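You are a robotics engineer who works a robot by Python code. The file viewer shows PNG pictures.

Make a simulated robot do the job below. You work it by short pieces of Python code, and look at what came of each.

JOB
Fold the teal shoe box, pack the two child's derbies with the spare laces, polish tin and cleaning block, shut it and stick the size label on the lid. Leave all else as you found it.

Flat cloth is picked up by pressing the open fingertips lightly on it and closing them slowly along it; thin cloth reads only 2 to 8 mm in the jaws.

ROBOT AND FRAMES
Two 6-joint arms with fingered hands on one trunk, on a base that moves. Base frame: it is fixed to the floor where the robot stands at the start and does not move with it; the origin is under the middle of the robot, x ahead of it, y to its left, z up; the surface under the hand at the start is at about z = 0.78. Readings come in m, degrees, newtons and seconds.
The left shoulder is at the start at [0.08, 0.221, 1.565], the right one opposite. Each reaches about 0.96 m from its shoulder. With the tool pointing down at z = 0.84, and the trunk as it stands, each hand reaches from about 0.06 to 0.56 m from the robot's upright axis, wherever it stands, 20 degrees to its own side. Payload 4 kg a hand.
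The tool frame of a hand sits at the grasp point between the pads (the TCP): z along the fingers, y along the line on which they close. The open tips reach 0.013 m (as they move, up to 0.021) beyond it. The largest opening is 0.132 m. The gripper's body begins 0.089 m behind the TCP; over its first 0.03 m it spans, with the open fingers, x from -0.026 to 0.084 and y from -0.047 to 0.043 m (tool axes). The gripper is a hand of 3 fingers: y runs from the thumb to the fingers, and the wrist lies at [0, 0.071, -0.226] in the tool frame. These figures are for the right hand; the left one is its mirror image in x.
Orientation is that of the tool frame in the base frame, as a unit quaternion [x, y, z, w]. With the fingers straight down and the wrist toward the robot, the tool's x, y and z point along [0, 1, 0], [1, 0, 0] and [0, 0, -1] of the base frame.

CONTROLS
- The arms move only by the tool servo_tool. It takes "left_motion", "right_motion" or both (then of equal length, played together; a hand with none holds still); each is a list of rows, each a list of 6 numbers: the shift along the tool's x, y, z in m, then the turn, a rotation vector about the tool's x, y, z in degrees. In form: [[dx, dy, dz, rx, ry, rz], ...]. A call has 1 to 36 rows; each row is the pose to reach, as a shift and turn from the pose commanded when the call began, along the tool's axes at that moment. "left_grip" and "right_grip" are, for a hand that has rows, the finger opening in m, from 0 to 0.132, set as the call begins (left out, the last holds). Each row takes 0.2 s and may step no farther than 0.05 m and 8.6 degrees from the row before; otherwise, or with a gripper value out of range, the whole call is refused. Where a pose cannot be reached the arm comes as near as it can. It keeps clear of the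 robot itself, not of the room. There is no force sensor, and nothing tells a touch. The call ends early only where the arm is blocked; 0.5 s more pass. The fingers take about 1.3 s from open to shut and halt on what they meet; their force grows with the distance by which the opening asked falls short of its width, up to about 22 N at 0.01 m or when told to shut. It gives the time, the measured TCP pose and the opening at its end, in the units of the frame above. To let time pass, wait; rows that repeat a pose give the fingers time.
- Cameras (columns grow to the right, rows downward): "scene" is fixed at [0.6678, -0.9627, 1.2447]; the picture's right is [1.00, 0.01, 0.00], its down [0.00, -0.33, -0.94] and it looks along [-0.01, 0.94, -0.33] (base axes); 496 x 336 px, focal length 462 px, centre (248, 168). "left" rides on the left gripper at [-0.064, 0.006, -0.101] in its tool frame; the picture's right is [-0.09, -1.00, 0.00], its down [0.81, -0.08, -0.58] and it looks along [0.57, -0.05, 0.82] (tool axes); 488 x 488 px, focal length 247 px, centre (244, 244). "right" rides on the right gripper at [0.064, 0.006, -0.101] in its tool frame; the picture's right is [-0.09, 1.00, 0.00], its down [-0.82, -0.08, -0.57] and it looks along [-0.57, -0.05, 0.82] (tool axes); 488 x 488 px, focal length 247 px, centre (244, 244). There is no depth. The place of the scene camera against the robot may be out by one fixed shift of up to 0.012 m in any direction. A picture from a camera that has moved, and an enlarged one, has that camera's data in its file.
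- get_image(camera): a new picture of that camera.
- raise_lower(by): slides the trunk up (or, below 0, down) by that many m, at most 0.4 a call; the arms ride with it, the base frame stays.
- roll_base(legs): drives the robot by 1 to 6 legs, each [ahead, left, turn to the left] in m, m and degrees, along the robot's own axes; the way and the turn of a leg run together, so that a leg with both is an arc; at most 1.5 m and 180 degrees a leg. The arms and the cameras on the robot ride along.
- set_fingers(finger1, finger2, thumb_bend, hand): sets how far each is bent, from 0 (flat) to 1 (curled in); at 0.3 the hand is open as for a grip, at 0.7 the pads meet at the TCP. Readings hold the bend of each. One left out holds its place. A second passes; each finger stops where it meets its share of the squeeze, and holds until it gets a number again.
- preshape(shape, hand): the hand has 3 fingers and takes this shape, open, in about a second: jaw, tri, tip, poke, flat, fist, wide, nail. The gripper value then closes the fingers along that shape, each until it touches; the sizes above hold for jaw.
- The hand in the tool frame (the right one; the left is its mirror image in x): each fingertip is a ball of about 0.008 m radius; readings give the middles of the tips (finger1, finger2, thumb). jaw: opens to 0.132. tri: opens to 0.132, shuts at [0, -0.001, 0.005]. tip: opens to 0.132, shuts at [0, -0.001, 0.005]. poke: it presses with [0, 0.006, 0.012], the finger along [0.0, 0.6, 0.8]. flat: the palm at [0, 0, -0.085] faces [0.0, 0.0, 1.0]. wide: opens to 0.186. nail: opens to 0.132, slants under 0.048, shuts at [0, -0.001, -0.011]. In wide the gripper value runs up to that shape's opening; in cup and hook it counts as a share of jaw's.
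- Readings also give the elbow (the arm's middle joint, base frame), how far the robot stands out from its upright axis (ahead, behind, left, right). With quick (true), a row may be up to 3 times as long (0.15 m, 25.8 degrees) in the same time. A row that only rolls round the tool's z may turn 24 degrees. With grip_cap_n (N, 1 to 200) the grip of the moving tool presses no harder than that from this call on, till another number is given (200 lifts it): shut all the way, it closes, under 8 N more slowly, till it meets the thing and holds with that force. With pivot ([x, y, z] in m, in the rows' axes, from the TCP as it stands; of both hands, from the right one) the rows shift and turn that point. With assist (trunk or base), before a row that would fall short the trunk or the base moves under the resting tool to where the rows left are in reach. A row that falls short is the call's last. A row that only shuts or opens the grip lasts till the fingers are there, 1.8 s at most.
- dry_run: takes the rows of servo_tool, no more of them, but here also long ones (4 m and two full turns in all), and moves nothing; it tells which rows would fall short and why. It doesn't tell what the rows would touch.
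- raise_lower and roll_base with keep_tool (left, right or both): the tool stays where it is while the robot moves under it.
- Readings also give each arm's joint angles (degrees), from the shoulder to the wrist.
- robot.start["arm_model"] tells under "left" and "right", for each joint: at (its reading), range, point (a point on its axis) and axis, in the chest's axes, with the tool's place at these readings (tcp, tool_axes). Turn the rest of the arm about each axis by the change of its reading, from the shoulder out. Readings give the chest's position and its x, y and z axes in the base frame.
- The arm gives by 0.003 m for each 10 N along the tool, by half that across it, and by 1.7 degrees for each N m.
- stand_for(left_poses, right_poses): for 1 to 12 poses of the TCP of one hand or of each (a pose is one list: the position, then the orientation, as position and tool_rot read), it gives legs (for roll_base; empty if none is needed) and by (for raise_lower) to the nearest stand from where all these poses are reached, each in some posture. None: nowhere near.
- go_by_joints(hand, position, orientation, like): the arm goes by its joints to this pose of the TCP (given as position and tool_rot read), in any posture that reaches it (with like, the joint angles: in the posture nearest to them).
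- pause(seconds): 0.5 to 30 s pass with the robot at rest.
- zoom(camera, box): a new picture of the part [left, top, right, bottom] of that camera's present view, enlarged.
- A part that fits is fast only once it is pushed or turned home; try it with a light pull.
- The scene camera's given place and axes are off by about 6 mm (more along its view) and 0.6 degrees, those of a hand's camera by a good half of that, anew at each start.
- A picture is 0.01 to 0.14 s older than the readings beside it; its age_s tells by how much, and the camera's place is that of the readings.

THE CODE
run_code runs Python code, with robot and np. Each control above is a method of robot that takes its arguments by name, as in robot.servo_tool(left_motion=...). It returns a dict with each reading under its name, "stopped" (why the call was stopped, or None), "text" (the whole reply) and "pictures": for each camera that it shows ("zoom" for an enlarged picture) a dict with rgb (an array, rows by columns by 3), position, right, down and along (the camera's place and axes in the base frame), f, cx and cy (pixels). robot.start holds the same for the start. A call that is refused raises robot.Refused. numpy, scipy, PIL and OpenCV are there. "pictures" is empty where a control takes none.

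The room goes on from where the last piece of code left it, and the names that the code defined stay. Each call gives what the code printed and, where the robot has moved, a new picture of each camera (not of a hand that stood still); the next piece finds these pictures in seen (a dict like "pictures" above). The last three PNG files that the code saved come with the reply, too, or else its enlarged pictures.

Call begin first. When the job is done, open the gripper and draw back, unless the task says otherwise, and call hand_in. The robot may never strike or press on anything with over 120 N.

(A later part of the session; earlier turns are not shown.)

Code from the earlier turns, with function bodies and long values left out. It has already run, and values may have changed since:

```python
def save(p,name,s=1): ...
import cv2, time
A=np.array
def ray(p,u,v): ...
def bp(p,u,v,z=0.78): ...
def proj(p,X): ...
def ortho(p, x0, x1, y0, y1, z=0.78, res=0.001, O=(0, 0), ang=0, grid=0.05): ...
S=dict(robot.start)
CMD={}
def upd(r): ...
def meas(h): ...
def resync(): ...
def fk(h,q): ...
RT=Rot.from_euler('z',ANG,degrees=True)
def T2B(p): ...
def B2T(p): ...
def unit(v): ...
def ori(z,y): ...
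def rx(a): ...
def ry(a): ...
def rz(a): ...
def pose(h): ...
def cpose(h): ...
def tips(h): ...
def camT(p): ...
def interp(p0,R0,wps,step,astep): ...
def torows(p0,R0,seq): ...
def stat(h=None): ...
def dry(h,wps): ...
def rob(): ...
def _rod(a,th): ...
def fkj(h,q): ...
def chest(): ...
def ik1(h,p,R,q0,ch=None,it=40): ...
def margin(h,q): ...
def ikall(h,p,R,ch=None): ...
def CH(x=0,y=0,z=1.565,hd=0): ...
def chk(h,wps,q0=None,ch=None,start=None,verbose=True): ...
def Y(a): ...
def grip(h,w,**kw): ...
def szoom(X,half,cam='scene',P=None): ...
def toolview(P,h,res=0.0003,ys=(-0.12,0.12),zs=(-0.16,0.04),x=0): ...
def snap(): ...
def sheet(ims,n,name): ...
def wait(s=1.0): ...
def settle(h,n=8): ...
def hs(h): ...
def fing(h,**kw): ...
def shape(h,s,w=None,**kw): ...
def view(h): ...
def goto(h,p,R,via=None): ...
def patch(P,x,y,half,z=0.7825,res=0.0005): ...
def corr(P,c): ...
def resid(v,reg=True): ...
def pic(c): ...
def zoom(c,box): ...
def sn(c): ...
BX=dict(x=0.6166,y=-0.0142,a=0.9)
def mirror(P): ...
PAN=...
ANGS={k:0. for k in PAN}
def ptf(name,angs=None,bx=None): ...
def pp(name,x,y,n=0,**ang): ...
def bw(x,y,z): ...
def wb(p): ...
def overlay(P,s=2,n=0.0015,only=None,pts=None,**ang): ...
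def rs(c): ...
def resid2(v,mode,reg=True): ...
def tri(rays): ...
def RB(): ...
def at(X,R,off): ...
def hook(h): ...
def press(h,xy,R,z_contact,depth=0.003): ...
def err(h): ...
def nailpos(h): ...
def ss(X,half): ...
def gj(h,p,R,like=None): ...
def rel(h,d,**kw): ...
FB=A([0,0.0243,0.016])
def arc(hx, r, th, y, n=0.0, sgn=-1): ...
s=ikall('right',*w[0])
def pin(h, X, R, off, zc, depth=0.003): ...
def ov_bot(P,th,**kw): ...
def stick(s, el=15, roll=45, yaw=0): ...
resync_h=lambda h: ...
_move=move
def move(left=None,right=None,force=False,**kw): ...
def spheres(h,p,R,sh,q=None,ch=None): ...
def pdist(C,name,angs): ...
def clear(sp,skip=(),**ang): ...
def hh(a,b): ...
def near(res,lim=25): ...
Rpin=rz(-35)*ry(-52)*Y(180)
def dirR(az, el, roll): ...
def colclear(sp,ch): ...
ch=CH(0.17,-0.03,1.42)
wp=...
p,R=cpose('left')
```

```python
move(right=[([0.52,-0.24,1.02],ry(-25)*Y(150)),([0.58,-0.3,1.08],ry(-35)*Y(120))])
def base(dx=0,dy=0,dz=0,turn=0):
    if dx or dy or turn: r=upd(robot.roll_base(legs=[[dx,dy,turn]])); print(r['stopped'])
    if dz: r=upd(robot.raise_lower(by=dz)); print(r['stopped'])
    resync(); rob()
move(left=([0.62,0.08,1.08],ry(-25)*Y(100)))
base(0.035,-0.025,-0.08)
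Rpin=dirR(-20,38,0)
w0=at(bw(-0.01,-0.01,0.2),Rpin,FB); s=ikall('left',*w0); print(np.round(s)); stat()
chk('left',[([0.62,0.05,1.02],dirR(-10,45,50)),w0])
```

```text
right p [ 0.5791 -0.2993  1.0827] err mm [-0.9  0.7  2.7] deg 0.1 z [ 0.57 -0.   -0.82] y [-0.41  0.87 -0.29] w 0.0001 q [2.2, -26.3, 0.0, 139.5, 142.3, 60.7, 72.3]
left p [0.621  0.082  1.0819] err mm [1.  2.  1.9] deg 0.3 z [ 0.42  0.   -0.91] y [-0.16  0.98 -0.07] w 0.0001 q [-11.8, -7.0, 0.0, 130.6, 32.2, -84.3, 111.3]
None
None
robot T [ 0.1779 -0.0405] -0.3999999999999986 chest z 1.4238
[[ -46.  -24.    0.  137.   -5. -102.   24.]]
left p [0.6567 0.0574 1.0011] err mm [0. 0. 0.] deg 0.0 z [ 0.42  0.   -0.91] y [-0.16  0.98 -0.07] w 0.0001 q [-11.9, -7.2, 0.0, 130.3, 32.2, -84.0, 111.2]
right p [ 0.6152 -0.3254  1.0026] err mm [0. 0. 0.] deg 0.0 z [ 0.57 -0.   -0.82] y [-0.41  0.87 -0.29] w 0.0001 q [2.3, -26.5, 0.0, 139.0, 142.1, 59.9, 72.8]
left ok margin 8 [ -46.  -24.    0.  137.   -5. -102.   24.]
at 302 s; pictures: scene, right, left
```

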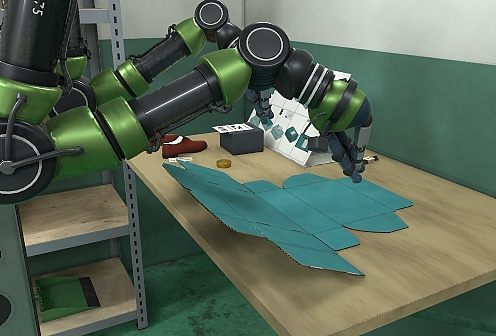

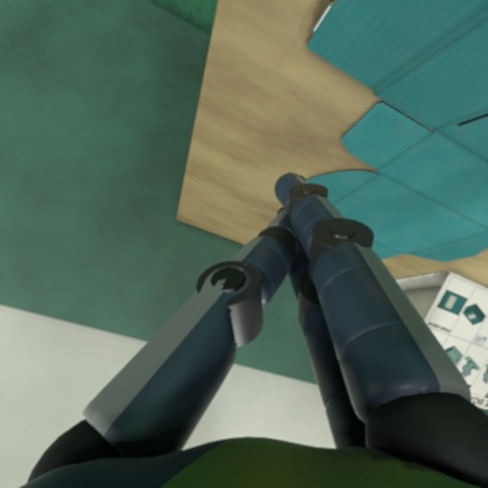

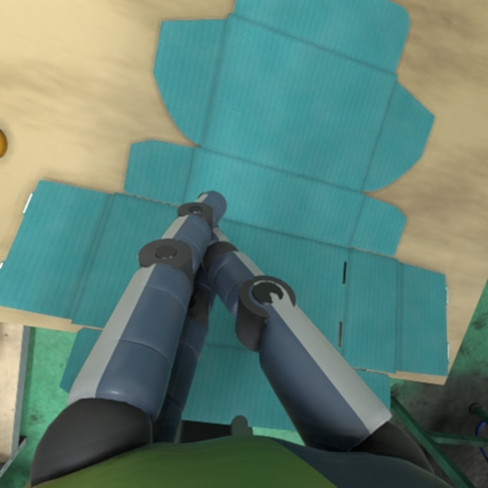

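```python
move(left=[([0.62,0.05,1.02],dirR(-10,45,50)),w0])
move(left=[at(bw(0.0,-0.01,0.08),Rpin,FB)],quiet=True)
move(left=[at(bw(-0.005,-0.01,0.02),Rpin,FB)],step=0.01,quiet=True)
move(left=[at(bw(-0.005,-0.01,0.006),Rpin,FB)],step=0.004); hs('left'); print(tips('left'))
overlay(zoom('scene',[145,110,445,330]),B=25).save('a.png')
```

```text
left p [ 0.5277 -0.0125  0.9721] err mm [-1.4 -1.4  1.4] deg 0.1 z [ 0.74 -0.27 -0.62] y [ 0.58 -0.21  0.79] w 0.0001 q [-46.9, -24.2, 0.0, 137.6, -5.6, -102.7, 25.2]
left p [ 0.5348 -0.0125  0.7818] err mm [ 0.7 -1.4  5.1] deg 1.0 z [ 0.75 -0.28 -0.6 ] y [ 0.57 -0.21  0.8 ] w 0.0001 q [-45.7, -24.4, 0.0, 105.1, -5.9, -69.1, 27.0]
left [[-0.0121, 0.0206, 0.0167], [0.0117, 0.0205, 0.0163], [-0.0006, 0.0226, 0.0012]] [0.58, 0.57, 0.0] 0.0001
[[ 0.5547 -0.0327  0.7882]
 [ 0.5626 -0.0102  0.7883]
 [ 0.5482 -0.0181  0.7991]]
at 311 s; pictures: scene, left, a.png
```

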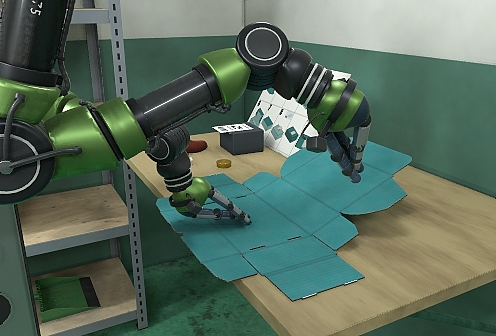

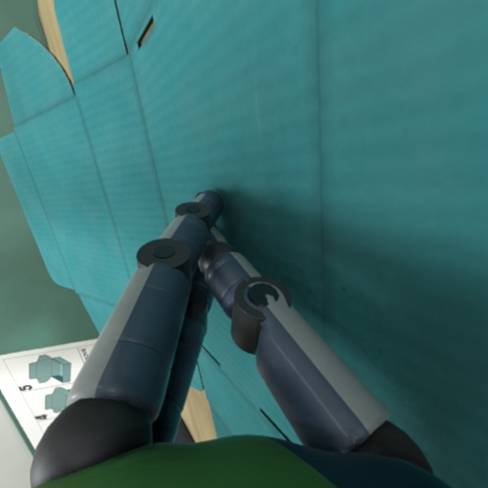

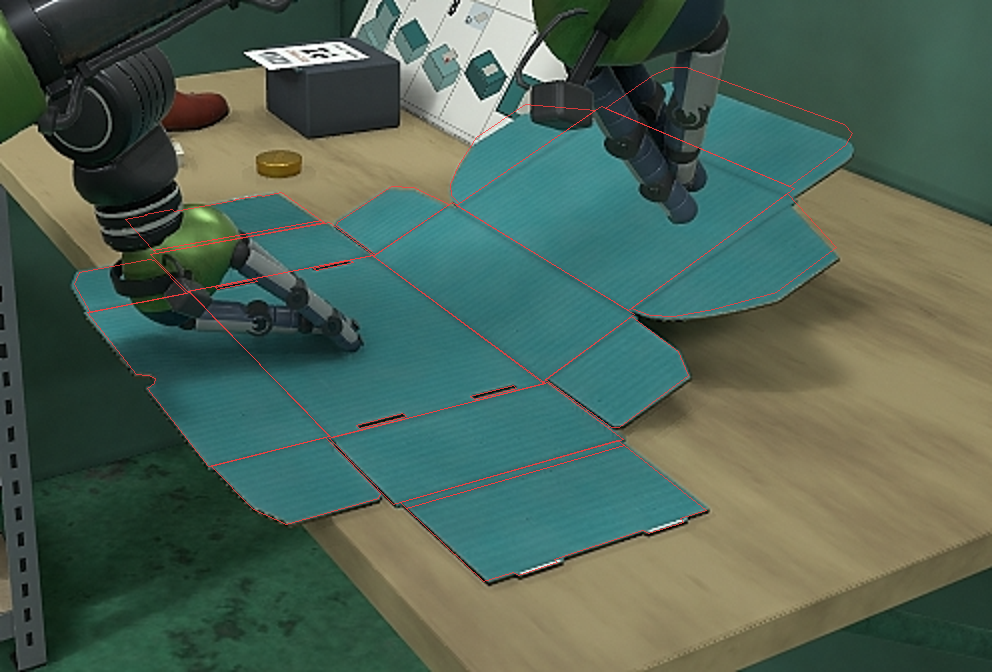

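```python
ANGS.update(B=24,lid=-2)
Rs=dirR(78,22,5)
def bpush(t,r=0.17,y=-0.168,n=-0.02): return at(arc(0.0815,r,t,y,n,1),Rs,FB)
pre=at(bw(0.2,-0.27,0.2),Rs,FB)
s=ikall('right',*pre); print(np.round(s))
w=[at(bw(0.24,-0.24,0.04),Rs,FB),bpush(19)]+[bpush(t) for t in(30,45,60,75,90,105,120,130)]
for q in s: chk('right',w,q0=q,start=pre)
print(near(clear(spheres('right',*bpush(19),'flat')),30))
```

```text
[[  26.   21.    0.   79.   29. -103. -101.]
 [  26.   21.    0.   79. -151.  103.   79.]]
right ok margin 13 [  26.  -16.    0.  113.   28. -100. -103.]
right ok margin 12 [  26.  -16.    0.  113. -152.  100.   77.]
{'finger': (1, 'fR'), 'tip': (7, 'fR'), 'thumb': (17, 'table'), 'palm': (20, 'table')}
at 311 s; pictures: none, as the robot has not moved
```

```python
gj('right',*pre,s[0])
move(right=[at(bw(0.24,-0.25,0.06),Rs,FB),at(bw(0.25,-0.235,0.04),Rs,FB)])
move(right=bpush(19),step=0.015)
move(right=[bpush(t) for t in range(25,76,5)],step=0.018,track=True); print(err('left'))
overlay(zoom('scene',[145,30,445,330]),B=75).save('a.png')
```

```text
right p [ 0.7614 -0.3037  0.9651] err mm [-0.7  0.6  1.6] deg 0.2 z [ 0.19  0.91 -0.38] y [-0.01  0.38  0.92] w 0.0001 q [26.3, 20.8, 0.0, 80.3, 28.7, -103.3, -101.2]
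right p [ 0.8116 -0.2693  0.8009] err mm [-0.5  0.  -2.6] deg 0.4 z [ 0.2   0.91 -0.37] y [-0.01  0.38  0.93] w 0.0001 q [20.7, 37.7, 0.0, 24.0, 31.6, -66.1, -116.0]
right p [ 0.8114 -0.2022  0.8023] err mm [0.5 0.1 0.8] deg 0.3 z [ 0.19  0.91 -0.37] y [-0.    0.38  0.92] w 0.0001 q [13.8, 29.7, 0.0, 38.8, 30.4, -69.1, -105.9]
right p [ 0.7088 -0.2029  0.9258] err mm [ 1.9 -0.6  1.7] deg 0.4 z [ 0.19  0.91 -0.38] y [-0.    0.39  0.92] w 0.0001 q [17.0, 6.7, 0.0, 93.6, 28.4, -98.3, -93.1]
[ 4.3999 -2.6763  8.7981]
at 320 s; pictures: scene, right, left, a.png
```

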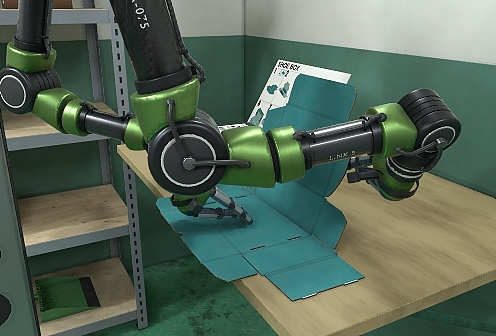

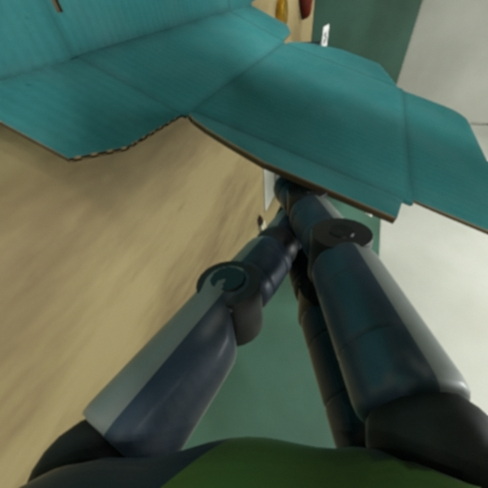

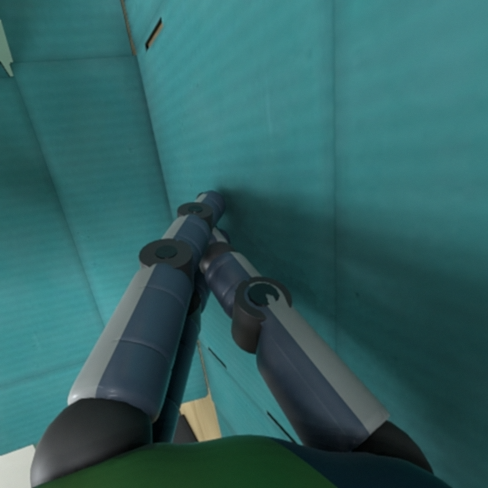

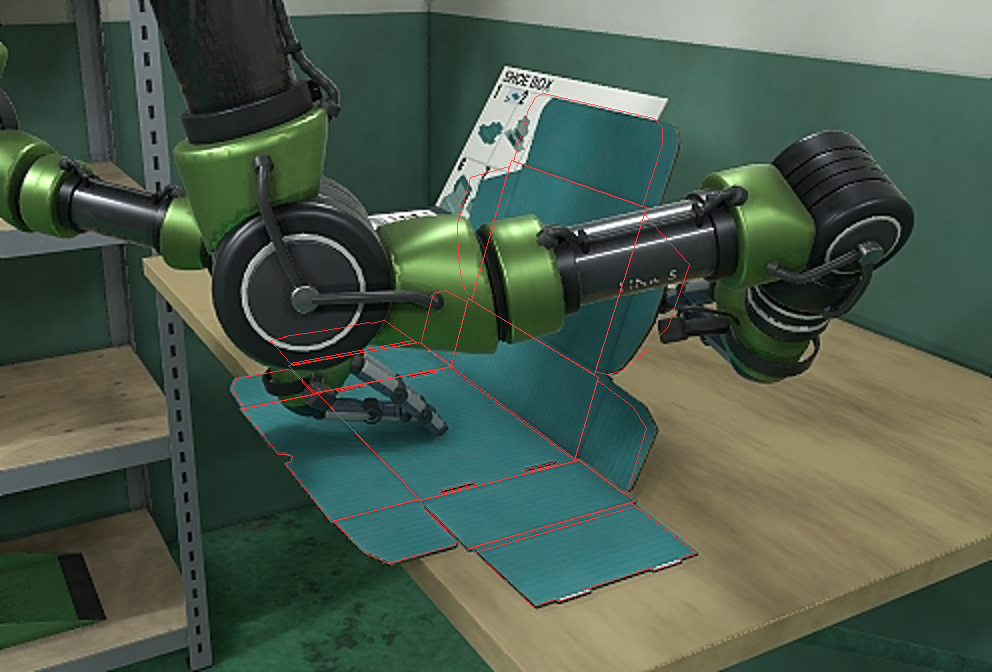

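```python
stat('left'); hs('left'); print(tips('left'))
move(right=[bpush(t,0.165,-0.155) for t in range(80,106,5)],step=0.015,track=True); print(err('left'))
sheet([overlay(zoom('scene',[145,30,445,330]),B=95,lid=6,fR=20),overlay(pic('right'),B=95,lid=6,fR=20)],2,'a.png')
```

```text
left p [ 0.5385 -0.0137  0.7855] err mm [ 4.4 -2.7  8.8] deg 1.6 z [ 0.76 -0.28 -0.59] y [ 0.56 -0.21  0.8 ] w 0.0001 q [-45.8, -24.4, 0.0, 105.8, -6.5, -69.4, 27.0]
left [[-0.0121, 0.0206, 0.0162], [0.0124, 0.0149, 0.0152], [-0.0006, 0.0226, 0.0012]] [0.58, 0.61, 0.0] 0.0001
[[ 0.558  -0.0339  0.7924]
 [ 0.5626 -0.0094  0.7885]
 [ 0.5518 -0.0194  0.803 ]]
right p [ 0.6228 -0.1897  0.9323] err mm [ 2.6 -0.4  2.7] deg 0.2 z [ 0.19  0.91 -0.38] y [-0.    0.38  0.92] w 0.0001 q [19.1, -6.3, 0.0, 109.0, 28.8, -101.4, -93.8]
[ 4.3999 -2.6763  8.8981]
at 322 s; pictures: scene, right, a.png
```

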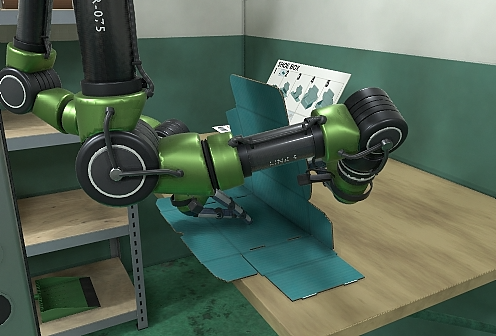

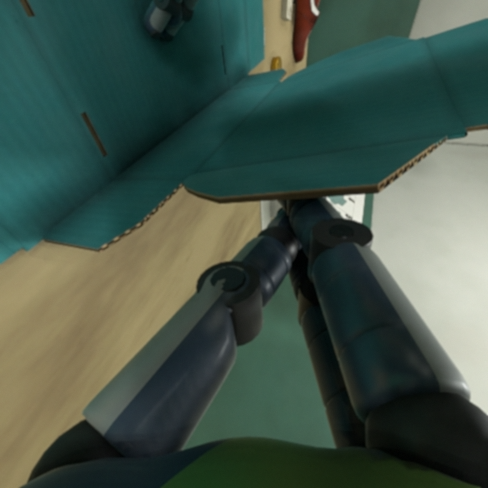

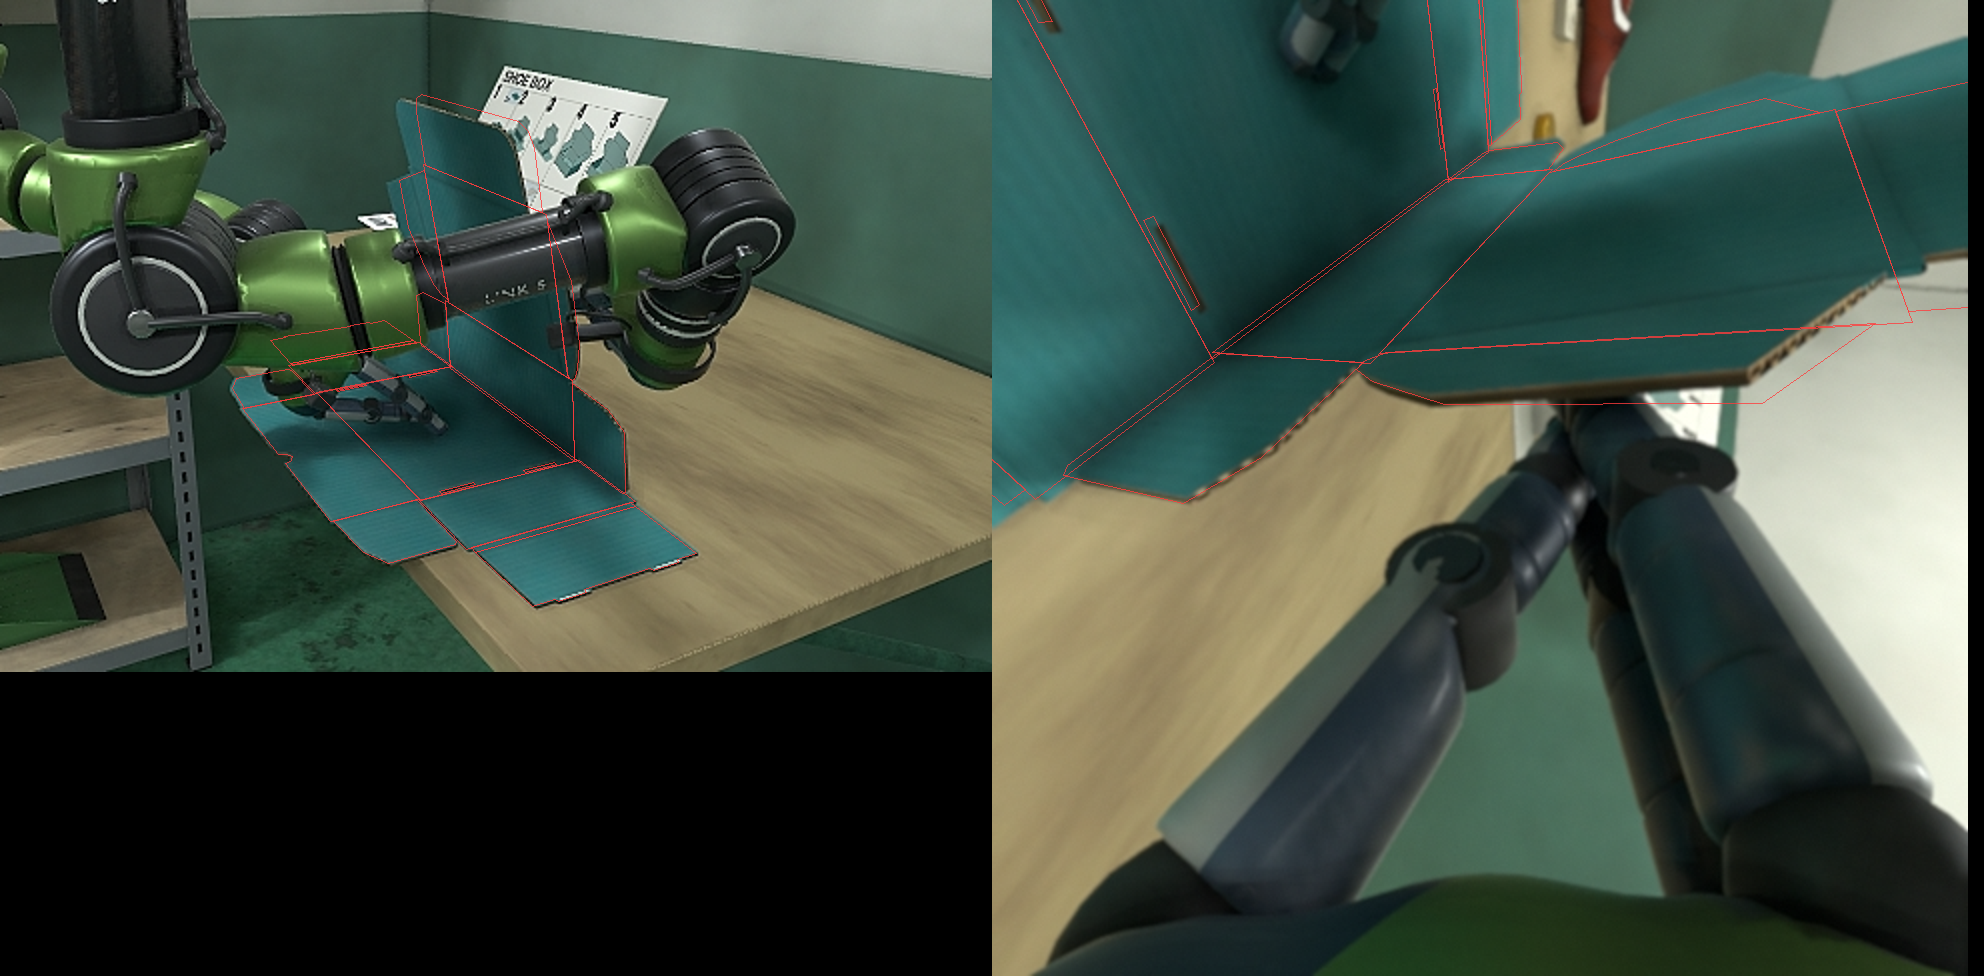

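```python
move(right=[bpush(t,0.165,-0.16) for t in range(100,49,-5)],step=0.02,track=True)
wait(1)
Pr=pic('right'); Psn=zoom('scene',[145,30,445,330])
sheet([overlay(Psn,B=62,lid=0,fR=0),overlay(Pr,B=62,lid=0,fR=0)],2,'a.png')
```

```text
right p [ 0.7684 -0.1949  0.8797] err mm [ 3.4 -0.5  1.1] deg 0.2 z [ 0.19  0.91 -0.38] y [-0.    0.38  0.92] w 0.0001 q [14.2, 15.7, 0.0, 73.9, 28.2, -87.6, -95.8]
at 327 s; pictures: scene, right, a.png
```

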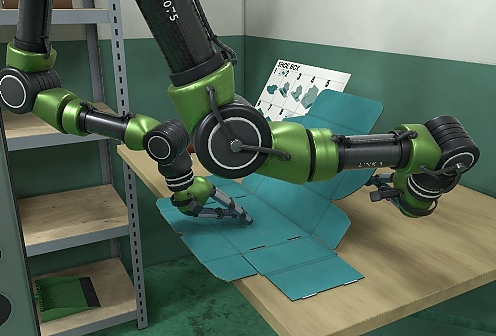

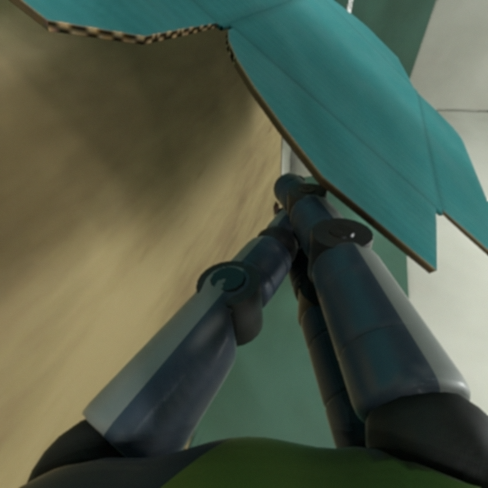

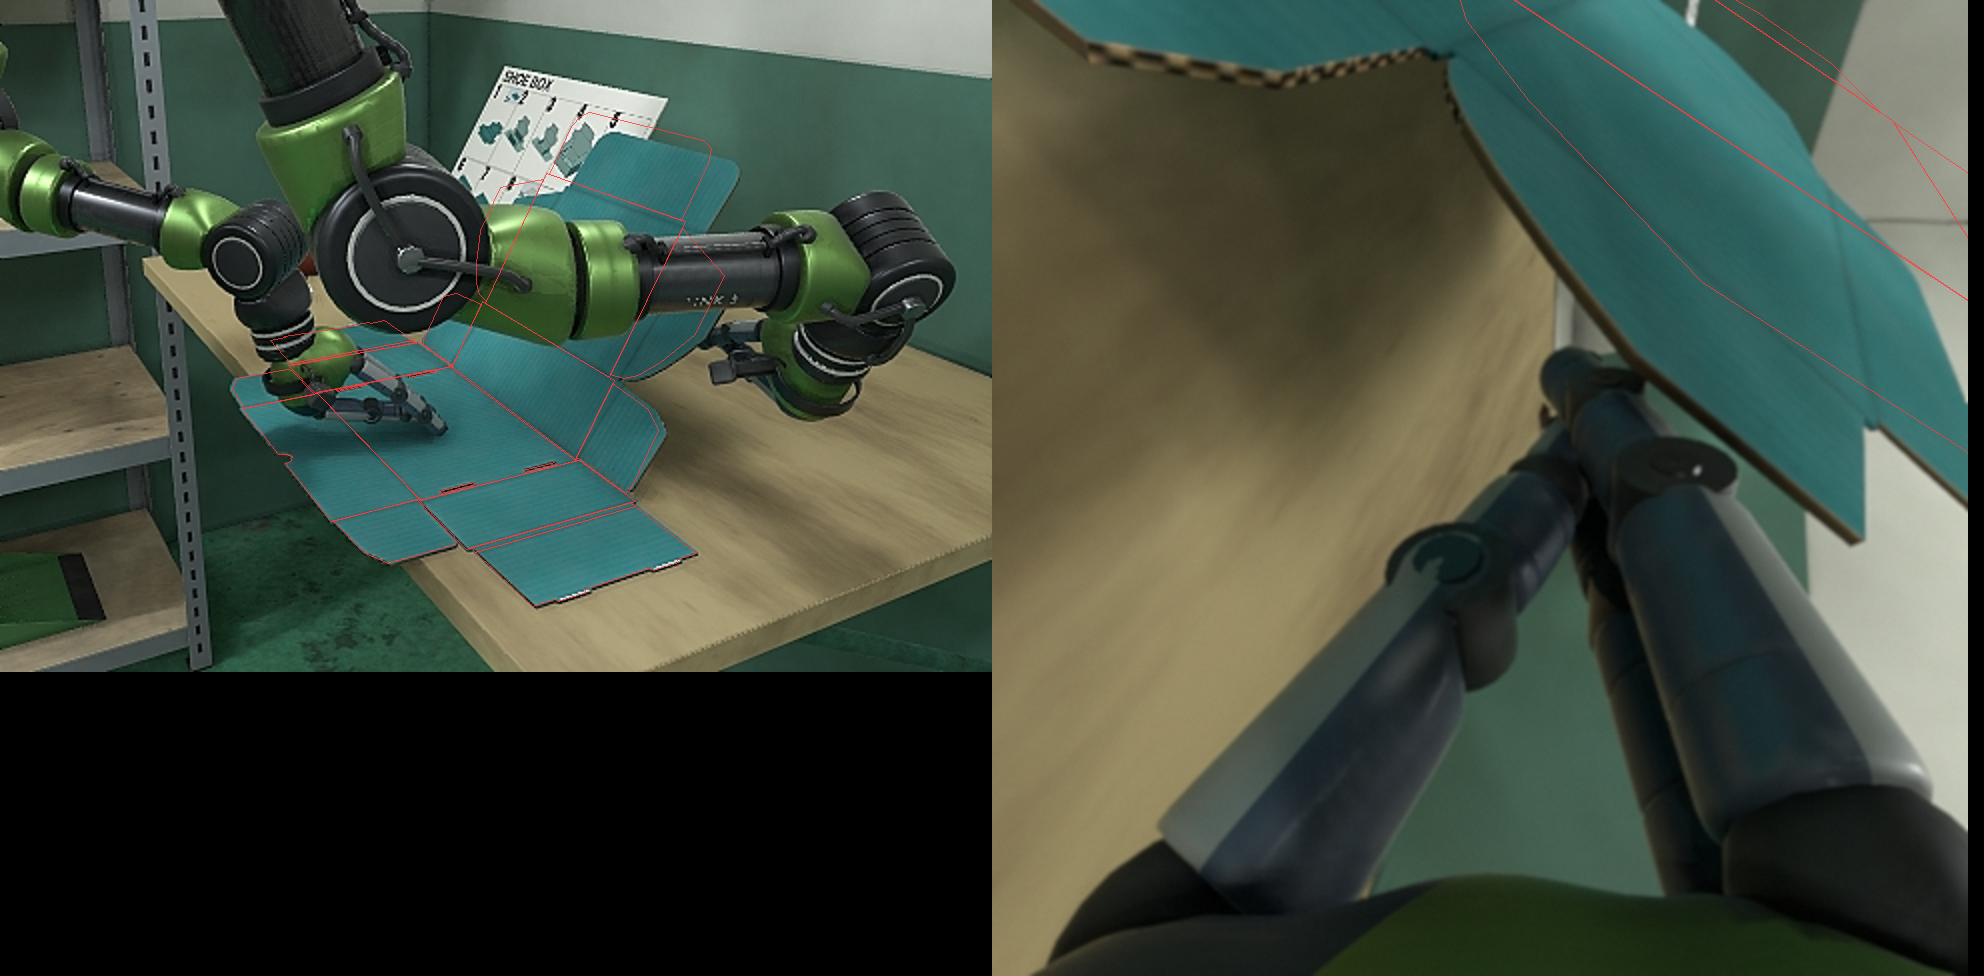

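```python
ANGS.update(B=55,lid=-1)
spL=spheres('left',*pose('left'),'flat',S['left_joint angles'])
for b,l in((125,0),(135,0),(135,8)): print(b,l,near(clear(spL,B=b,lid=l),40))
for az,el,roll in((100,25,0),(100,35,0),(105,30,60),(105,30,90),(105,30,120),(105,45,90),(110,45,45)):
    R_=dirR(az,el,roll)
    w=[at(arc(0.0815,0.105,t,-0.09,-0.012,1),R_,FB) for t in(55,75,90,105,120,135)]
    print(az,el,roll)
    for q in ikall('right',*w[0]): print('   ',np.round(q),end=' '); chk('right',w[1:],q0=q,start=w[0])
    print('   ',[near(clear(spheres('right',*w[k],'flat'),B=b),6) for k,b in((0,55),(2,90),(5,135))])
```

```text
125 0 {'finger': (20, 'bot'), 'tip': (5, 'bot'), 'thumb': (11, 'bot'), 'palm': (30, 'F'), 'wrist': (23, 'tuck'), 'forearm': (27, 'tuck')}
135 0 {'finger': (20, 'bot'), 'tip': (5, 'bot'), 'thumb': (11, 'bot'), 'palm': (30, 'F'), 'cuff': (-10, 'tuck'), 'wrist': (-30, 'tuck'), 'forearm': (-26, 'tuck')}
135 8 {'finger': (20, 'bot'), 'tip': (5, 'bot'), 'thumb': (11, 'bot'), 'palm': (26, 'lid'), 'cuff': (-41, 'tuck'), 'wrist': (-61, 'tuck'), 'forearm': (-58, 'tuck')}
100 25 0
    [   5.   19.    0.   64.   24.  -90. -106.] right ok margin 16 [   6.   -3.    0.   93.   24.  -97. -105.]
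    [   5.   19.    0.   64. -156.   90.   74.] right ok margin 8 [   6.   -3.    0.   93. -156.   97.   75.]
    [{'finger': (-8, 'lid'), 'tip': (-9, 'lid'), 'thumb': (2, 'lid'), 'palm': (-7, 'fR'), 'cuff': (3, 'fR')}, {'finger': (-8, 'lid'), 'tip': (-9, 'lid'), 'thumb': (4, 'lid')}, {'finger': (4, 'lid'), 'tip': (-6, 'lid')}]
100 35 0
    [   1.   17.    0.   73.   15.  -93. -101.] right ok margin 14 [   2.   -4.    0.  100.   15.  -99. -100.]
    [{'finger': (-10, 'fR'), 'tip': (-9, 'lid'), 'thumb': (0, 'fR'), 'palm': (-12, 'fR'), 'cuff': (-6, 'fR')}, {'finger': (-8, 'lid'), 'tip': (-9, 'lid'), 'thumb': (4, 'lid'), 'palm': (3, 'fR')}, {'tip': (-6, 'lid'), 'cam': (4, 'fR')}]
105 30 60
    [   5.   15.    0.   69.   47.  -66. -164.] right ok margin 10 [   8.   -6.    0.   96.   46.  -71. -162.]
    [   5.   15.    0.   69. -133.   66.   16.] right ok margin 29 [   8.   -6.    0.   96. -134.   71.   18.]
    [{'finger': (-11, 'fR'), 'tip': (-5, 'lid'), 'thumb': (3, 'lid'), 'palm': (-17, 'fR'), 'cuff': (-10, 'fR')}, {'finger': (-1, 'lid'), 'tip': (-2, 'lid')}, {'finger': (3, 'lid'), 'tip': (-7, 'lid')}]
105 30 90
    [   7.   16.    0.   65. -111.   66.  -20.] right ok margin 44 [  10.   -6.    0.   92. -113.   71.  -16.]
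    [  7.  16.   0.  65.  69. -66. 160.] right ok margin 4 [ 10.  -6.   0.  92.  67. -71. 164.]
    [{'finger': (-10, 'lid'), 'tip': (-9, 'lid'), 'thumb': (2, 'lid'), 'palm': (-20, 'fR'), 'cuff': (-18, 'fR')}, {'finger': (2, 'lid'), 'tip': (0, 'lid')}, {'finger': (5, 'lid'), 'tip': (-4, 'lid')}]
105 30 120
    [  8.  19.   0.  57. -93.  78. -54.] right ok margin 34 [ 11.  -4.   0.  87. -95.  81. -47.]
    [  8.  19.   0.  57.  87. -78. 126.] right ok margin 34 [ 11.  -4.   0.  87.  85. -81. 133.]
    [{'finger': (-8, 'lid'), 'tip': (-9, 'lid'), 'thumb': (1, 'lid'), 'palm': (-23, 'fR'), 'cuff': (-27, 'fR')}, {'finger': (-3, 'lid'), 'tip': (-5, 'lid')}, {'tip': (1, 'lid')}]
105 45 90
    [   3.   12.    0.   79. -128.   64.  -13.] right ok margin 34 [   4.   -9.    0.  104. -129.   67.  -10.]
    [  3.  12.   0.  79.  52. -64. 167.] right FAIL wp 1 at [ 0.6849 -0.1051  0.8978] q [  3.   3.   0.  95.  50. -68. 172.] jump 6
    [{'finger': (-10, 'fR'), 'tip': (-9, 'lid'), 'thumb': (0, 'lid'), 'palm': (-22, 'fR'), 'cuff': (-28, 'fR')}, {'finger': (0, 'lid'), 'tip': (0, 'lid')}, {'tip': (-2, 'lid')}]
110 45 45
    [  -1.   15.    0.   78.   22.  -73. -146.] right ok margin 27 [  -1.   -6.    0.  104.   21.  -77. -144.]
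    [  -1.   15.    0.   78. -158.   73.   34.] right ok margin 5 [  -1.   -6.    0.  104. -159.   77.   36.]
    [{'finger': (-10, 'lid'), 'tip': (-7, 'lid'), 'thumb': (1, 'lid'), 'palm': (-23, 'fR'), 'cuff': (-34, 'fR')}, {'finger': (-2, 'lid'), 'tip': (-4, 'lid')}, {'tip': (-6, 'lid')}]
at 327 s; pictures: none, as the robot has not moved
```

```python
for az,el,xx in((-20,35,-0.01),(-20,30,-0.02),(-30,30,-0.02),(-25,28,-0.01)):
    R_=dirR(az,el,180); wp=at(bw(xx,-0.03,0.013),R_,FB)
    for q in ikall('left',*wp):
        sp=spheres('left',*wp,'flat',q); print(az,el,np.round(q),round(margin('left',q)),near(clear(sp,B=138,lid=8),25),colclear(sp,chest()))
Rpin=dirR(-25,30,180)
w=[at(bw(-0.02,-0.01,0.1),dirR(-20,38,0),FB)]+[at(bw(-0.02,-0.01,0.1),dirR(-25,35,r),FB) for r in(-45,-90,-135,-180)]+[at(bw(-0.02,-0.03,0.013),Rpin,FB)]
chk('left',w); print([near(clear(spheres('left',*x,'flat')),25) for x in w])
```

```text
-20 35 [ -60.  -25.    0.   92. -122.  -48.  -51.] 41 {'finger': (12, 'bot'), 'tip': (2, 'bot'), 'thumb': (-12, 'lid'), 'palm': (-26, 'lid'), 'cuff': (-19, 'lid'), 'cam': (-2, 'lid'), 'forearm': (24, 'tuck')} 20
-20 35 [-60. -25.   0.  92.  59.  48. 129.] 41 {'finger': (12, 'bot'), 'tip': (2, 'bot'), 'thumb': (-12, 'lid'), 'palm': (-26, 'lid'), 'cuff': (-19, 'lid'), 'cam': (-2, 'lid'), 'forearm': (24, 'tuck')} 20
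-20 30 [ -64.  -25.    0.   88. -125.  -57.  -48.] 39 {'finger': (10, 'bot'), 'tip': (2, 'bot'), 'thumb': (-2, 'lid'), 'palm': (-8, 'lid'), 'cuff': (0, 'lid'), 'cam': (15, 'lid')} 9
-20 30 [-64. -25.   0.  87.  55.  57. 132.] 40 {'finger': (10, 'bot'), 'tip': (2, 'bot'), 'thumb': (-2, 'lid'), 'palm': (-8, 'lid'), 'cuff': (0, 'lid'), 'cam': (15, 'lid')} 9
-30 30 [ -51.  -28.    0.   89. -149.  -44.  -27.] 15 {'finger': (10, 'bot'), 'tip': (2, 'bot'), 'thumb': (-5, 'lid'), 'palm': (-12, 'lid'), 'cuff': (-5, 'lid'), 'cam': (5, 'lid')} 35
-30 30 [-51. -28.   0.  89.  31.  44. 153.] 19 {'finger': (10, 'bot'), 'tip': (2, 'bot'), 'thumb': (-5, 'lid'), 'palm': (-12, 'lid'), 'cuff': (-5, 'lid'), 'cam': (5, 'lid')} 35
-25 28 [ -56.  -26.    0.   86. -140.  -51.  -35.] 24 {'finger': (10, 'bot'), 'tip': (2, 'bot'), 'thumb': (-5, 'lid'), 'palm': (-11, 'lid'), 'cuff': (-3, 'lid'), 'cam': (9, 'lid')} 27
-25 28 [-56. -26.   0.  86.  40.  51. 145.] 27 {'finger': (10, 'bot'), 'tip': (2, 'bot'), 'thumb': (-5, 'lid'), 'palm': (-11, 'lid'), 'cuff': (-3, 'lid'), 'cam': (9, 'lid')} 27
left ok margin 24 [ -59.  -27.    0.   88. -135.  -50.  -39.]
[{}, {}, {}, {}, {}, {'finger': (10, 'bot'), 'tip': (2, 'bot'), 'thumb': (11, 'bot')}]
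at 327 s; pictures: none, as the robot has not moved
```

```python
for az,el,roll,xx in((-20,38,-70,-0.02),(-25,38,-90,-0.02),(-25,36,-110,-0.02),(-25,33,-130,-0.025),(-25,36,-50,-0.02),(-25,30,-30,-0.03)):
    R_=dirR(az,el,roll); zz=0.011+0.012*abs(R_.apply([1,0,0])[2]); wp=at(bw(xx,-0.03,zz),R_,FB)
    for q in ikall('left',*wp)[:1]:
        sp=spheres('left',*wp,'flat',q); print(az,el,roll,np.round(q),round(margin('left',q)),near(clear(sp,B=136,lid=6),20),colclear(sp,chest()))
```

```text
-20 38 -70 [-63. -21.   0. 101. -49. -87.  -3.] 28 {'finger': (14, 'bot'), 'tip': (0, 'bot'), 'thumb': (17, 'bot'), 'cuff': (5, 'tuck'), 'cam': (18, 'F'), 'wrist': (-15, 'tuck'), 'forearm': (-13, 'tuck')} 12
-25 38 -90 [-63. -24.   0. 101. -63. -79. -18.] 36 {'finger': (14, 'bot'), 'tip': (0, 'bot'), 'thumb': (18, 'bot'), 'palm': (8, 'lid'), 'cuff': (2, 'lid'), 'wrist': (-2, 'tuck'), 'forearm': (0, 'tuck')} 14
-25 36 -110 [-65. -24.   0.  98. -78. -75. -24.] 40 {'finger': (12, 'bot'), 'tip': (0, 'bot'), 'thumb': (12, 'lid'), 'palm': (-1, 'lid'), 'cuff': (0, 'lid')} 8
-25 33 -130 [-67. -25.   0.  94. -93. -71. -29.] 40 {'finger': (10, 'bot'), 'tip': (0, 'bot'), 'thumb': (8, 'lid'), 'palm': (0, 'lid'), 'cuff': (5, 'lid')} 5
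-25 36 -50 [-58. -24.   0. 104. -39. -79.   5.] 36 {'finger': (14, 'bot'), 'tip': (0, 'bot'), 'thumb': (14, 'bot'), 'cuff': (-4, 'tuck'), 'cam': (17, 'F'), 'wrist': (-24, 'tuck'), 'forearm': (-22, 'tuck')} 22
-25 30 -30 [-60. -26.   0. 103. -31. -71.  24.] 40 {'finger': (13, 'bot'), 'tip': (0, 'bot'), 'thumb': (10, 'bot'), 'cuff': (16, 'tuck'), 'cam': (13, 'F'), 'wrist': (-4, 'tuck'), 'forearm': (-2, 'tuck')} 19
at 327 s; pictures: none, as the robot has not moved
```

```python
Rpin=dirR(-30,36,-100)
p,R=cpose('left')
move(left=(p+A([-0.005,0,0.04]),R),track=True,quiet=True)
shape('left','jaw',0.06); shape('left','flat')
zz=0.0105+0.012*abs(Rpin.apply([1,0,0])[2])
move(left=[at(bw(-0.03,-0.02,0.08),dirR(-25,37,-50),FB),at(bw(-0.03,-0.025,0.06),Rpin,FB),at(bw(-0.03,-0.025,zz+0.006),Rpin,FB)])
move(left=at(bw(-0.03,-0.025,zz-0.012),Rpin,FB),step=0.004); hs('left'); print(tips('left'))
def touch(h,sh,X,R,off,d,names,**ang):
    # slide point X along direction d until the hand just touches the named panels
    lo,hi=-0.04,0.012; angs={**ANGS,**ang}
    for s in np.arange(-0.04,0.012,0.001):
        sp=spheres(h,*at(X+d*s,R,off),sh); C=A([a[0] for a in sp]); r=A([a[1] for a in sp])
        if min((pdist(C,n,angs)-r).min() for n in names)<=0: break
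    return at(X+d*s,R,off)
def bp2(t,r,y,az,el,roll,l=5):
    R_=dirR(az,el,roll); X=pp('lid',0.0815+r,y,0,B=t,lid=l); n=ptf('lid',{**ANGS,'B':t,'lid':l})[0][:,2]
    return touch('right','flat',X,R_,FB,n,['lid','fR','B','eBR'],B=t,lid=l,fR=5)
WB=[bp2(*a) for a in((58,0.16,-0.155,80,22,8),(70,0.145,-0.135,86,24,15),(82,0.125,-0.11,94,28,30),(95,0.11,-0.09,102,30,45),(105,0.108,-0.09,104,30,45),(113,0.108,-0.09,104,30,45),(120,0.108,-0.09,104,30,45))]
chk('right',WB); print(hh(spheres('right',*WB[-1],'flat'),spheres('left',*pose('left'),'flat')))
```

```text
left [[-0.0124, 0.038, 0.0049], [0.0122, 0.0377, 0.0052], [-0.0006, -0.0332, 0.0039]] [0.51, 0.52, 0.55] 0.0559
left [[-0.0125, 0.0241, 0.0166], [0.012, 0.0228, 0.0155], [-0.0002, 0.0209, 0.0024]] [0.56, 0.57, 0.03] 0.0
left p [ 0.5377 -0.0103  0.8201] err mm [-0.2 -0.7  1.2] deg 0.4 z [ 0.7  -0.4  -0.59] y [-0.58 -0.81 -0.14] w 0.0 q [-64.0, -27.5, 0.0, 102.0, -72.3, -72.7, -21.0]
left p [ 0.5353 -0.0093  0.8132] err mm [-2.6  0.2 12.3] deg 2.1 z [ 0.7  -0.43 -0.57] y [-0.58 -0.8  -0.12] w 0.0 q [-63.6, -27.5, 0.0, 100.0, -73.3, -70.5, -17.4]
left p [ 0.5353 -0.0093  0.8132] err mm [-2.6  0.2 12.3] deg 2.1 z [ 0.7  -0.43 -0.57] y [-0.58 -0.8  -0.12] w 0.0 q [-63.6, -27.5, 0.0, 100.0, -73.3, -70.5, -17.4]
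Traceback (most recent call last):
  File "code60", line 8, in <module>
    move(left=at(bw(-0.03,-0.025,zz-0.012),Rpin,FB),step=0.004); hs('left'); print(tips('left'))
    ~~~~^^^^^^^^^^^^^^^^^^^^^^^^^^^^^^^^^^^^^^^^^^^^^^^^^^^^^^^
  File "code47", line 14, in move
    stat(h); resync_h(h); raise RuntimeError('fell short')
                          ^^^^^^^^^^^^^^^^^^^^^^^^^^^^^^^^
RuntimeError: fell short
at 339 s; pictures: scene, left
```

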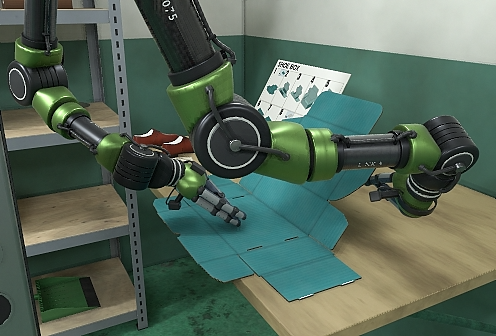

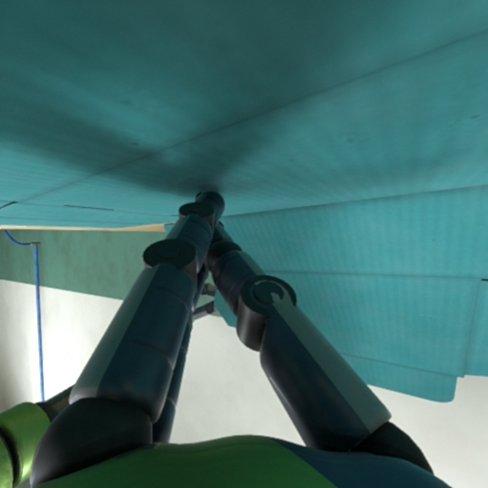

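```python
_p,_R=at(bw(-0.03,-0.025,zz-0.012),Rpin,FB); CMD['left']=(T2B(_p),RT*_R)
def move(left=None,right=None,force=False,tol=20,**kw):
    for h,w in(('left',left),('right',right)):
        if w is not None and not force:
            w=[w] if isinstance(w,tuple) else w
            if not chk(h,w,verbose=False)[0]:
                chk(h,w); raise RuntimeError('path not reachable')
    ok=_move(left=left,right=right,**kw)
    for h,w in(('left',left),('right',right)):
        if w is not None and np.linalg.norm(err(h))>tol:
            stat(h); raise RuntimeError('fell short')
    if not ok: raise RuntimeError('stopped')
    return ok
def touch(h,sh,X,R,off,d,names,**ang):
    angs={**ANGS,**ang}
    sp=spheres(h,*at(X,R,off),sh); C0=A([a[0] for a in sp]); r=A([a[1] for a in sp])
    for s in np.arange(-0.04,0.012,0.001):
        if min((pdist(C0+d*s,n,angs)-r).min() for n in names)<=0: break
    return at(X+d*s,R,off)
def bp2(t,r,y,az,el,roll,l=5):
    R_=dirR(az,el,roll); X=pp('lid',0.0815+r,y,0,B=t,lid=l); n=ptf('lid',{**ANGS,'B':t,'lid':l})[0][:,2]
    return touch('right','flat',X,R_,FB,n,['lid','fR','B','eBR'],B=t,lid=l,fR=5)
WB=[bp2(*a) for a in((58,0.16,-0.155,80,22,8),(70,0.145,-0.135,86,24,15),(82,0.125,-0.11,94,28,30),(95,0.11,-0.09,102,30,45),(105,0.108,-0.09,104,30,45),(113,0.108,-0.09,104,30,45),(120,0.108,-0.09,104,30,45))]
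print(chk('right',WB)); print(hh(spheres('right',*WB[-1],'flat'),spheres('left',*pose('left'),'flat')))
overlay(zoom('scene',[145,90,445,330])).save('a.png')
```

```text
right ok margin 27 [   6.   -2.    0.   96.   35.  -78. -143.]
(True, array([   6.0101,   -1.9483,    0.    ,   96.3521,   35.2852,  -77.553 , -142.7717]))
(96, 'tip', 'tip')
at 339 s; pictures: a.png
```

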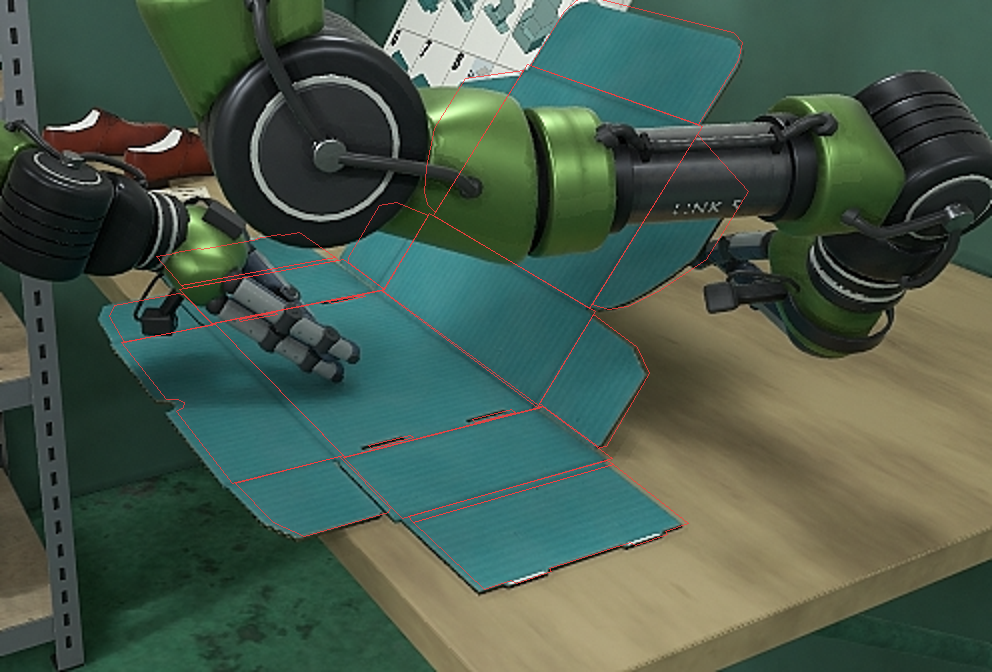

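```python
BX.update(x=0.562,y=-0.0105,a=0.3)
WB=[bp2(*a) for a in((58,0.16,-0.155,80,22,8),(70,0.145,-0.135,86,24,15),(82,0.125,-0.11,94,28,30),(95,0.11,-0.09,102,30,45),(105,0.108,-0.09,104,30,45),(113,0.108,-0.09,104,30,45),(120,0.108,-0.09,104,30,45))]
move(right=WB,step=0.012,astep=4); print(err('left'))
sheet([overlay(zoom('scene',[145,30,445,330]),B=120,lid=5),overlay(pic('right'),B=120,lid=5)],2,'a.png')
```

```text
right p [ 0.6239 -0.1162  0.8811] err mm [-2.1  1.6  3.2] deg 0.3 z [-0.22  0.84 -0.5 ] y [-0.77  0.17  0.61] w 0.0001 q [6.1, -3.0, 0.0, 98.0, 35.2, -78.2, -142.8]
[-0.835  -3.9074  8.821 ]
at 345 s; pictures: scene, right, left, a.png
```

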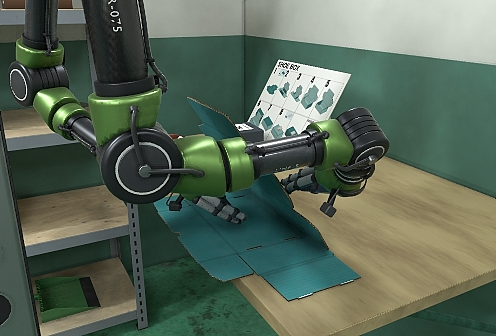

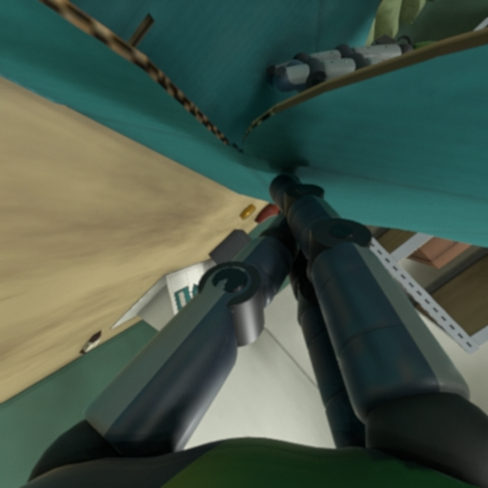

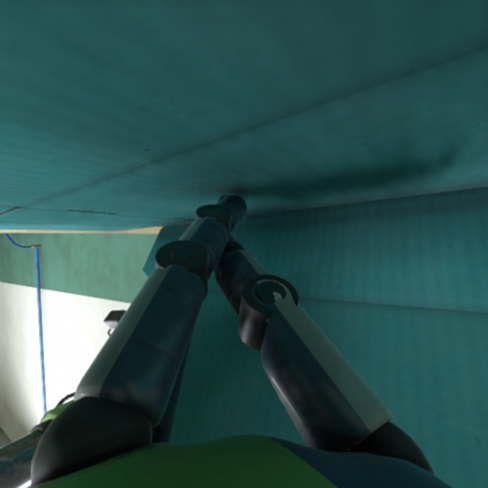

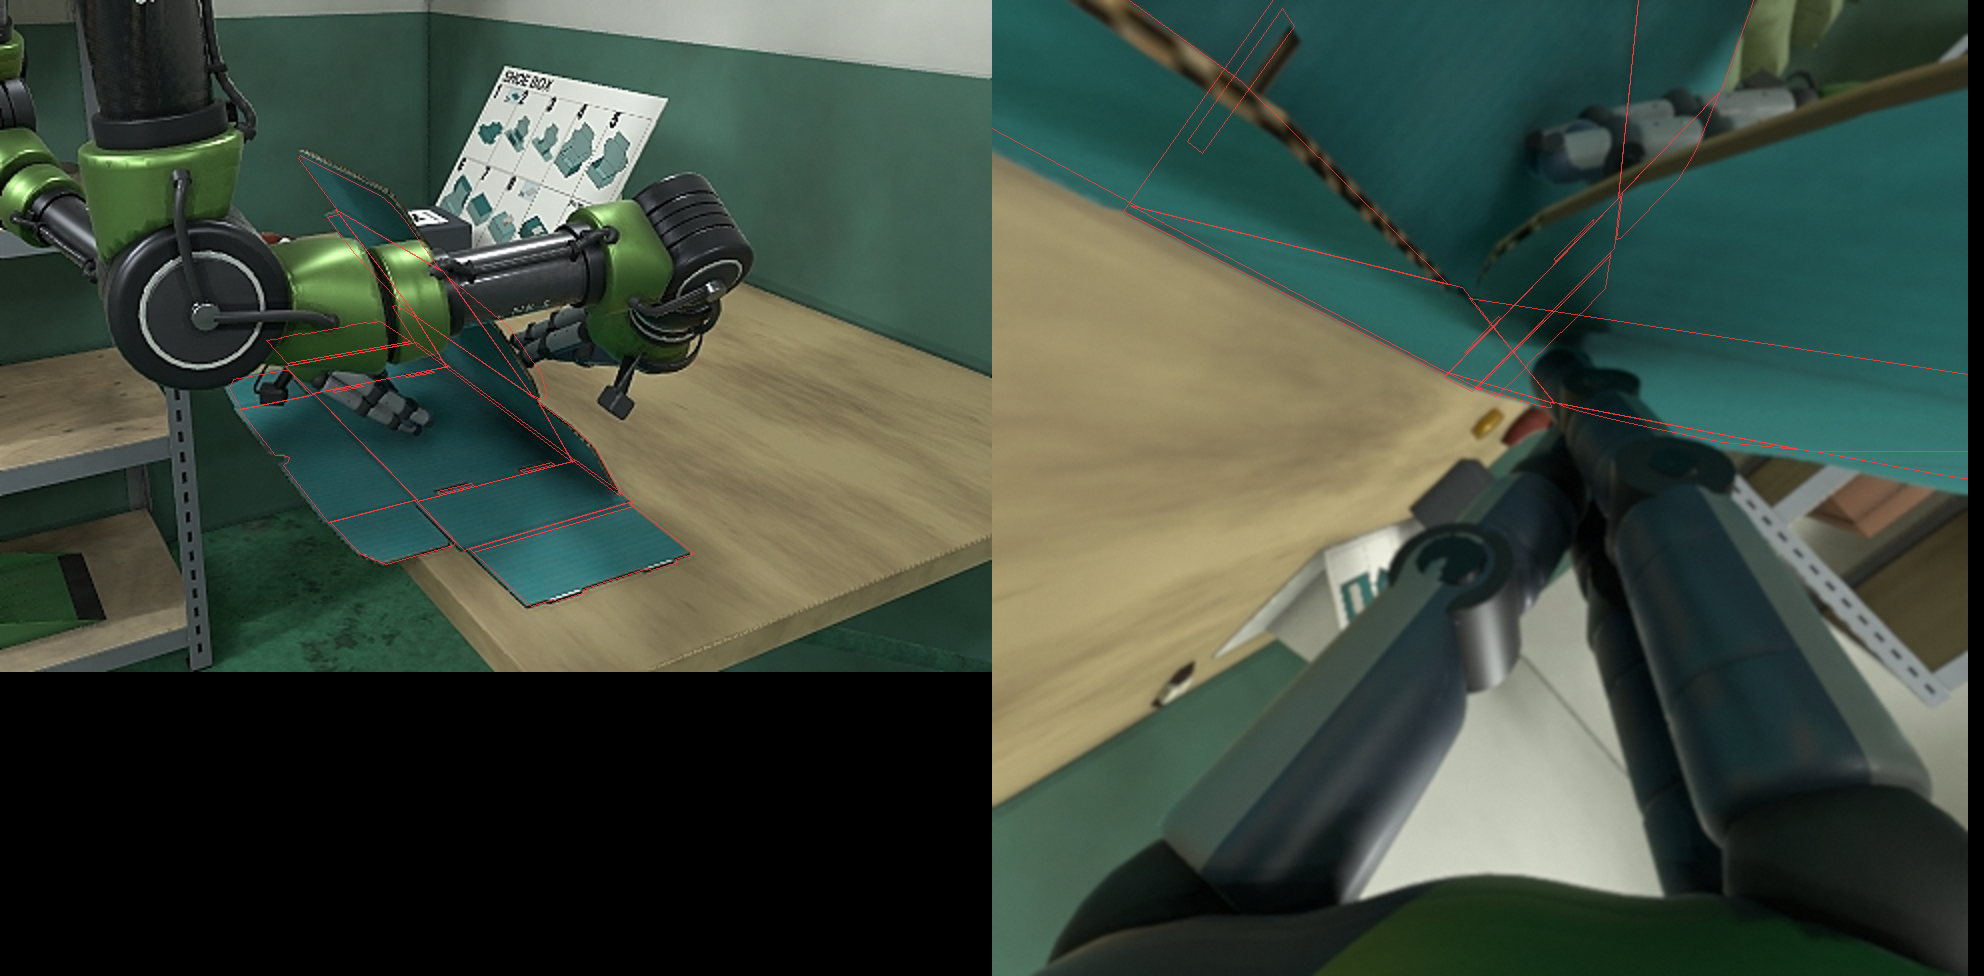

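```python
def bw3(t): return bp2(t,0.108,-0.09,104,30,45,3)
move(right=[bw3(124),bw3(128)],step=0.008,track=True); wait(6)
Pa=zoom('scene',[145,30,445,330])
move(right=[bw3(t) for t in(120,110,100,92)]+[bp2(80,0.125,-0.11,94,28,30,0),bp2(68,0.145,-0.135,86,24,15,0)],step=0.02,track=True); wait(1)
sheet([overlay(Pa,B=128,lid=3),overlay(zoom('scene',[145,30,445,330]),B=88,lid=0)],2,'a.png')
overlay(pic('right'),B=88,lid=0).save('b.png')
```

```text
right p [ 0.6115 -0.1172  0.8731] err mm [-1.6  0.6  1.7] deg 0.2 z [-0.21  0.84 -0.5 ] y [-0.77  0.17  0.61] w 0.0001 q [6.3, -4.9, 0.0, 98.9, 35.4, -77.5, -143.6]
right p [ 0.7332 -0.1696  0.8897] err mm [ 1.2 -0.4  0.3] deg 0.2 z [ 0.06  0.91 -0.41] y [-0.23  0.41  0.88] w 0.0001 q [11.4, 11.1, 0.0, 82.6, 27.6, -87.4, -106.7]
at 355 s; pictures: scene, right, a.png, b.png
```

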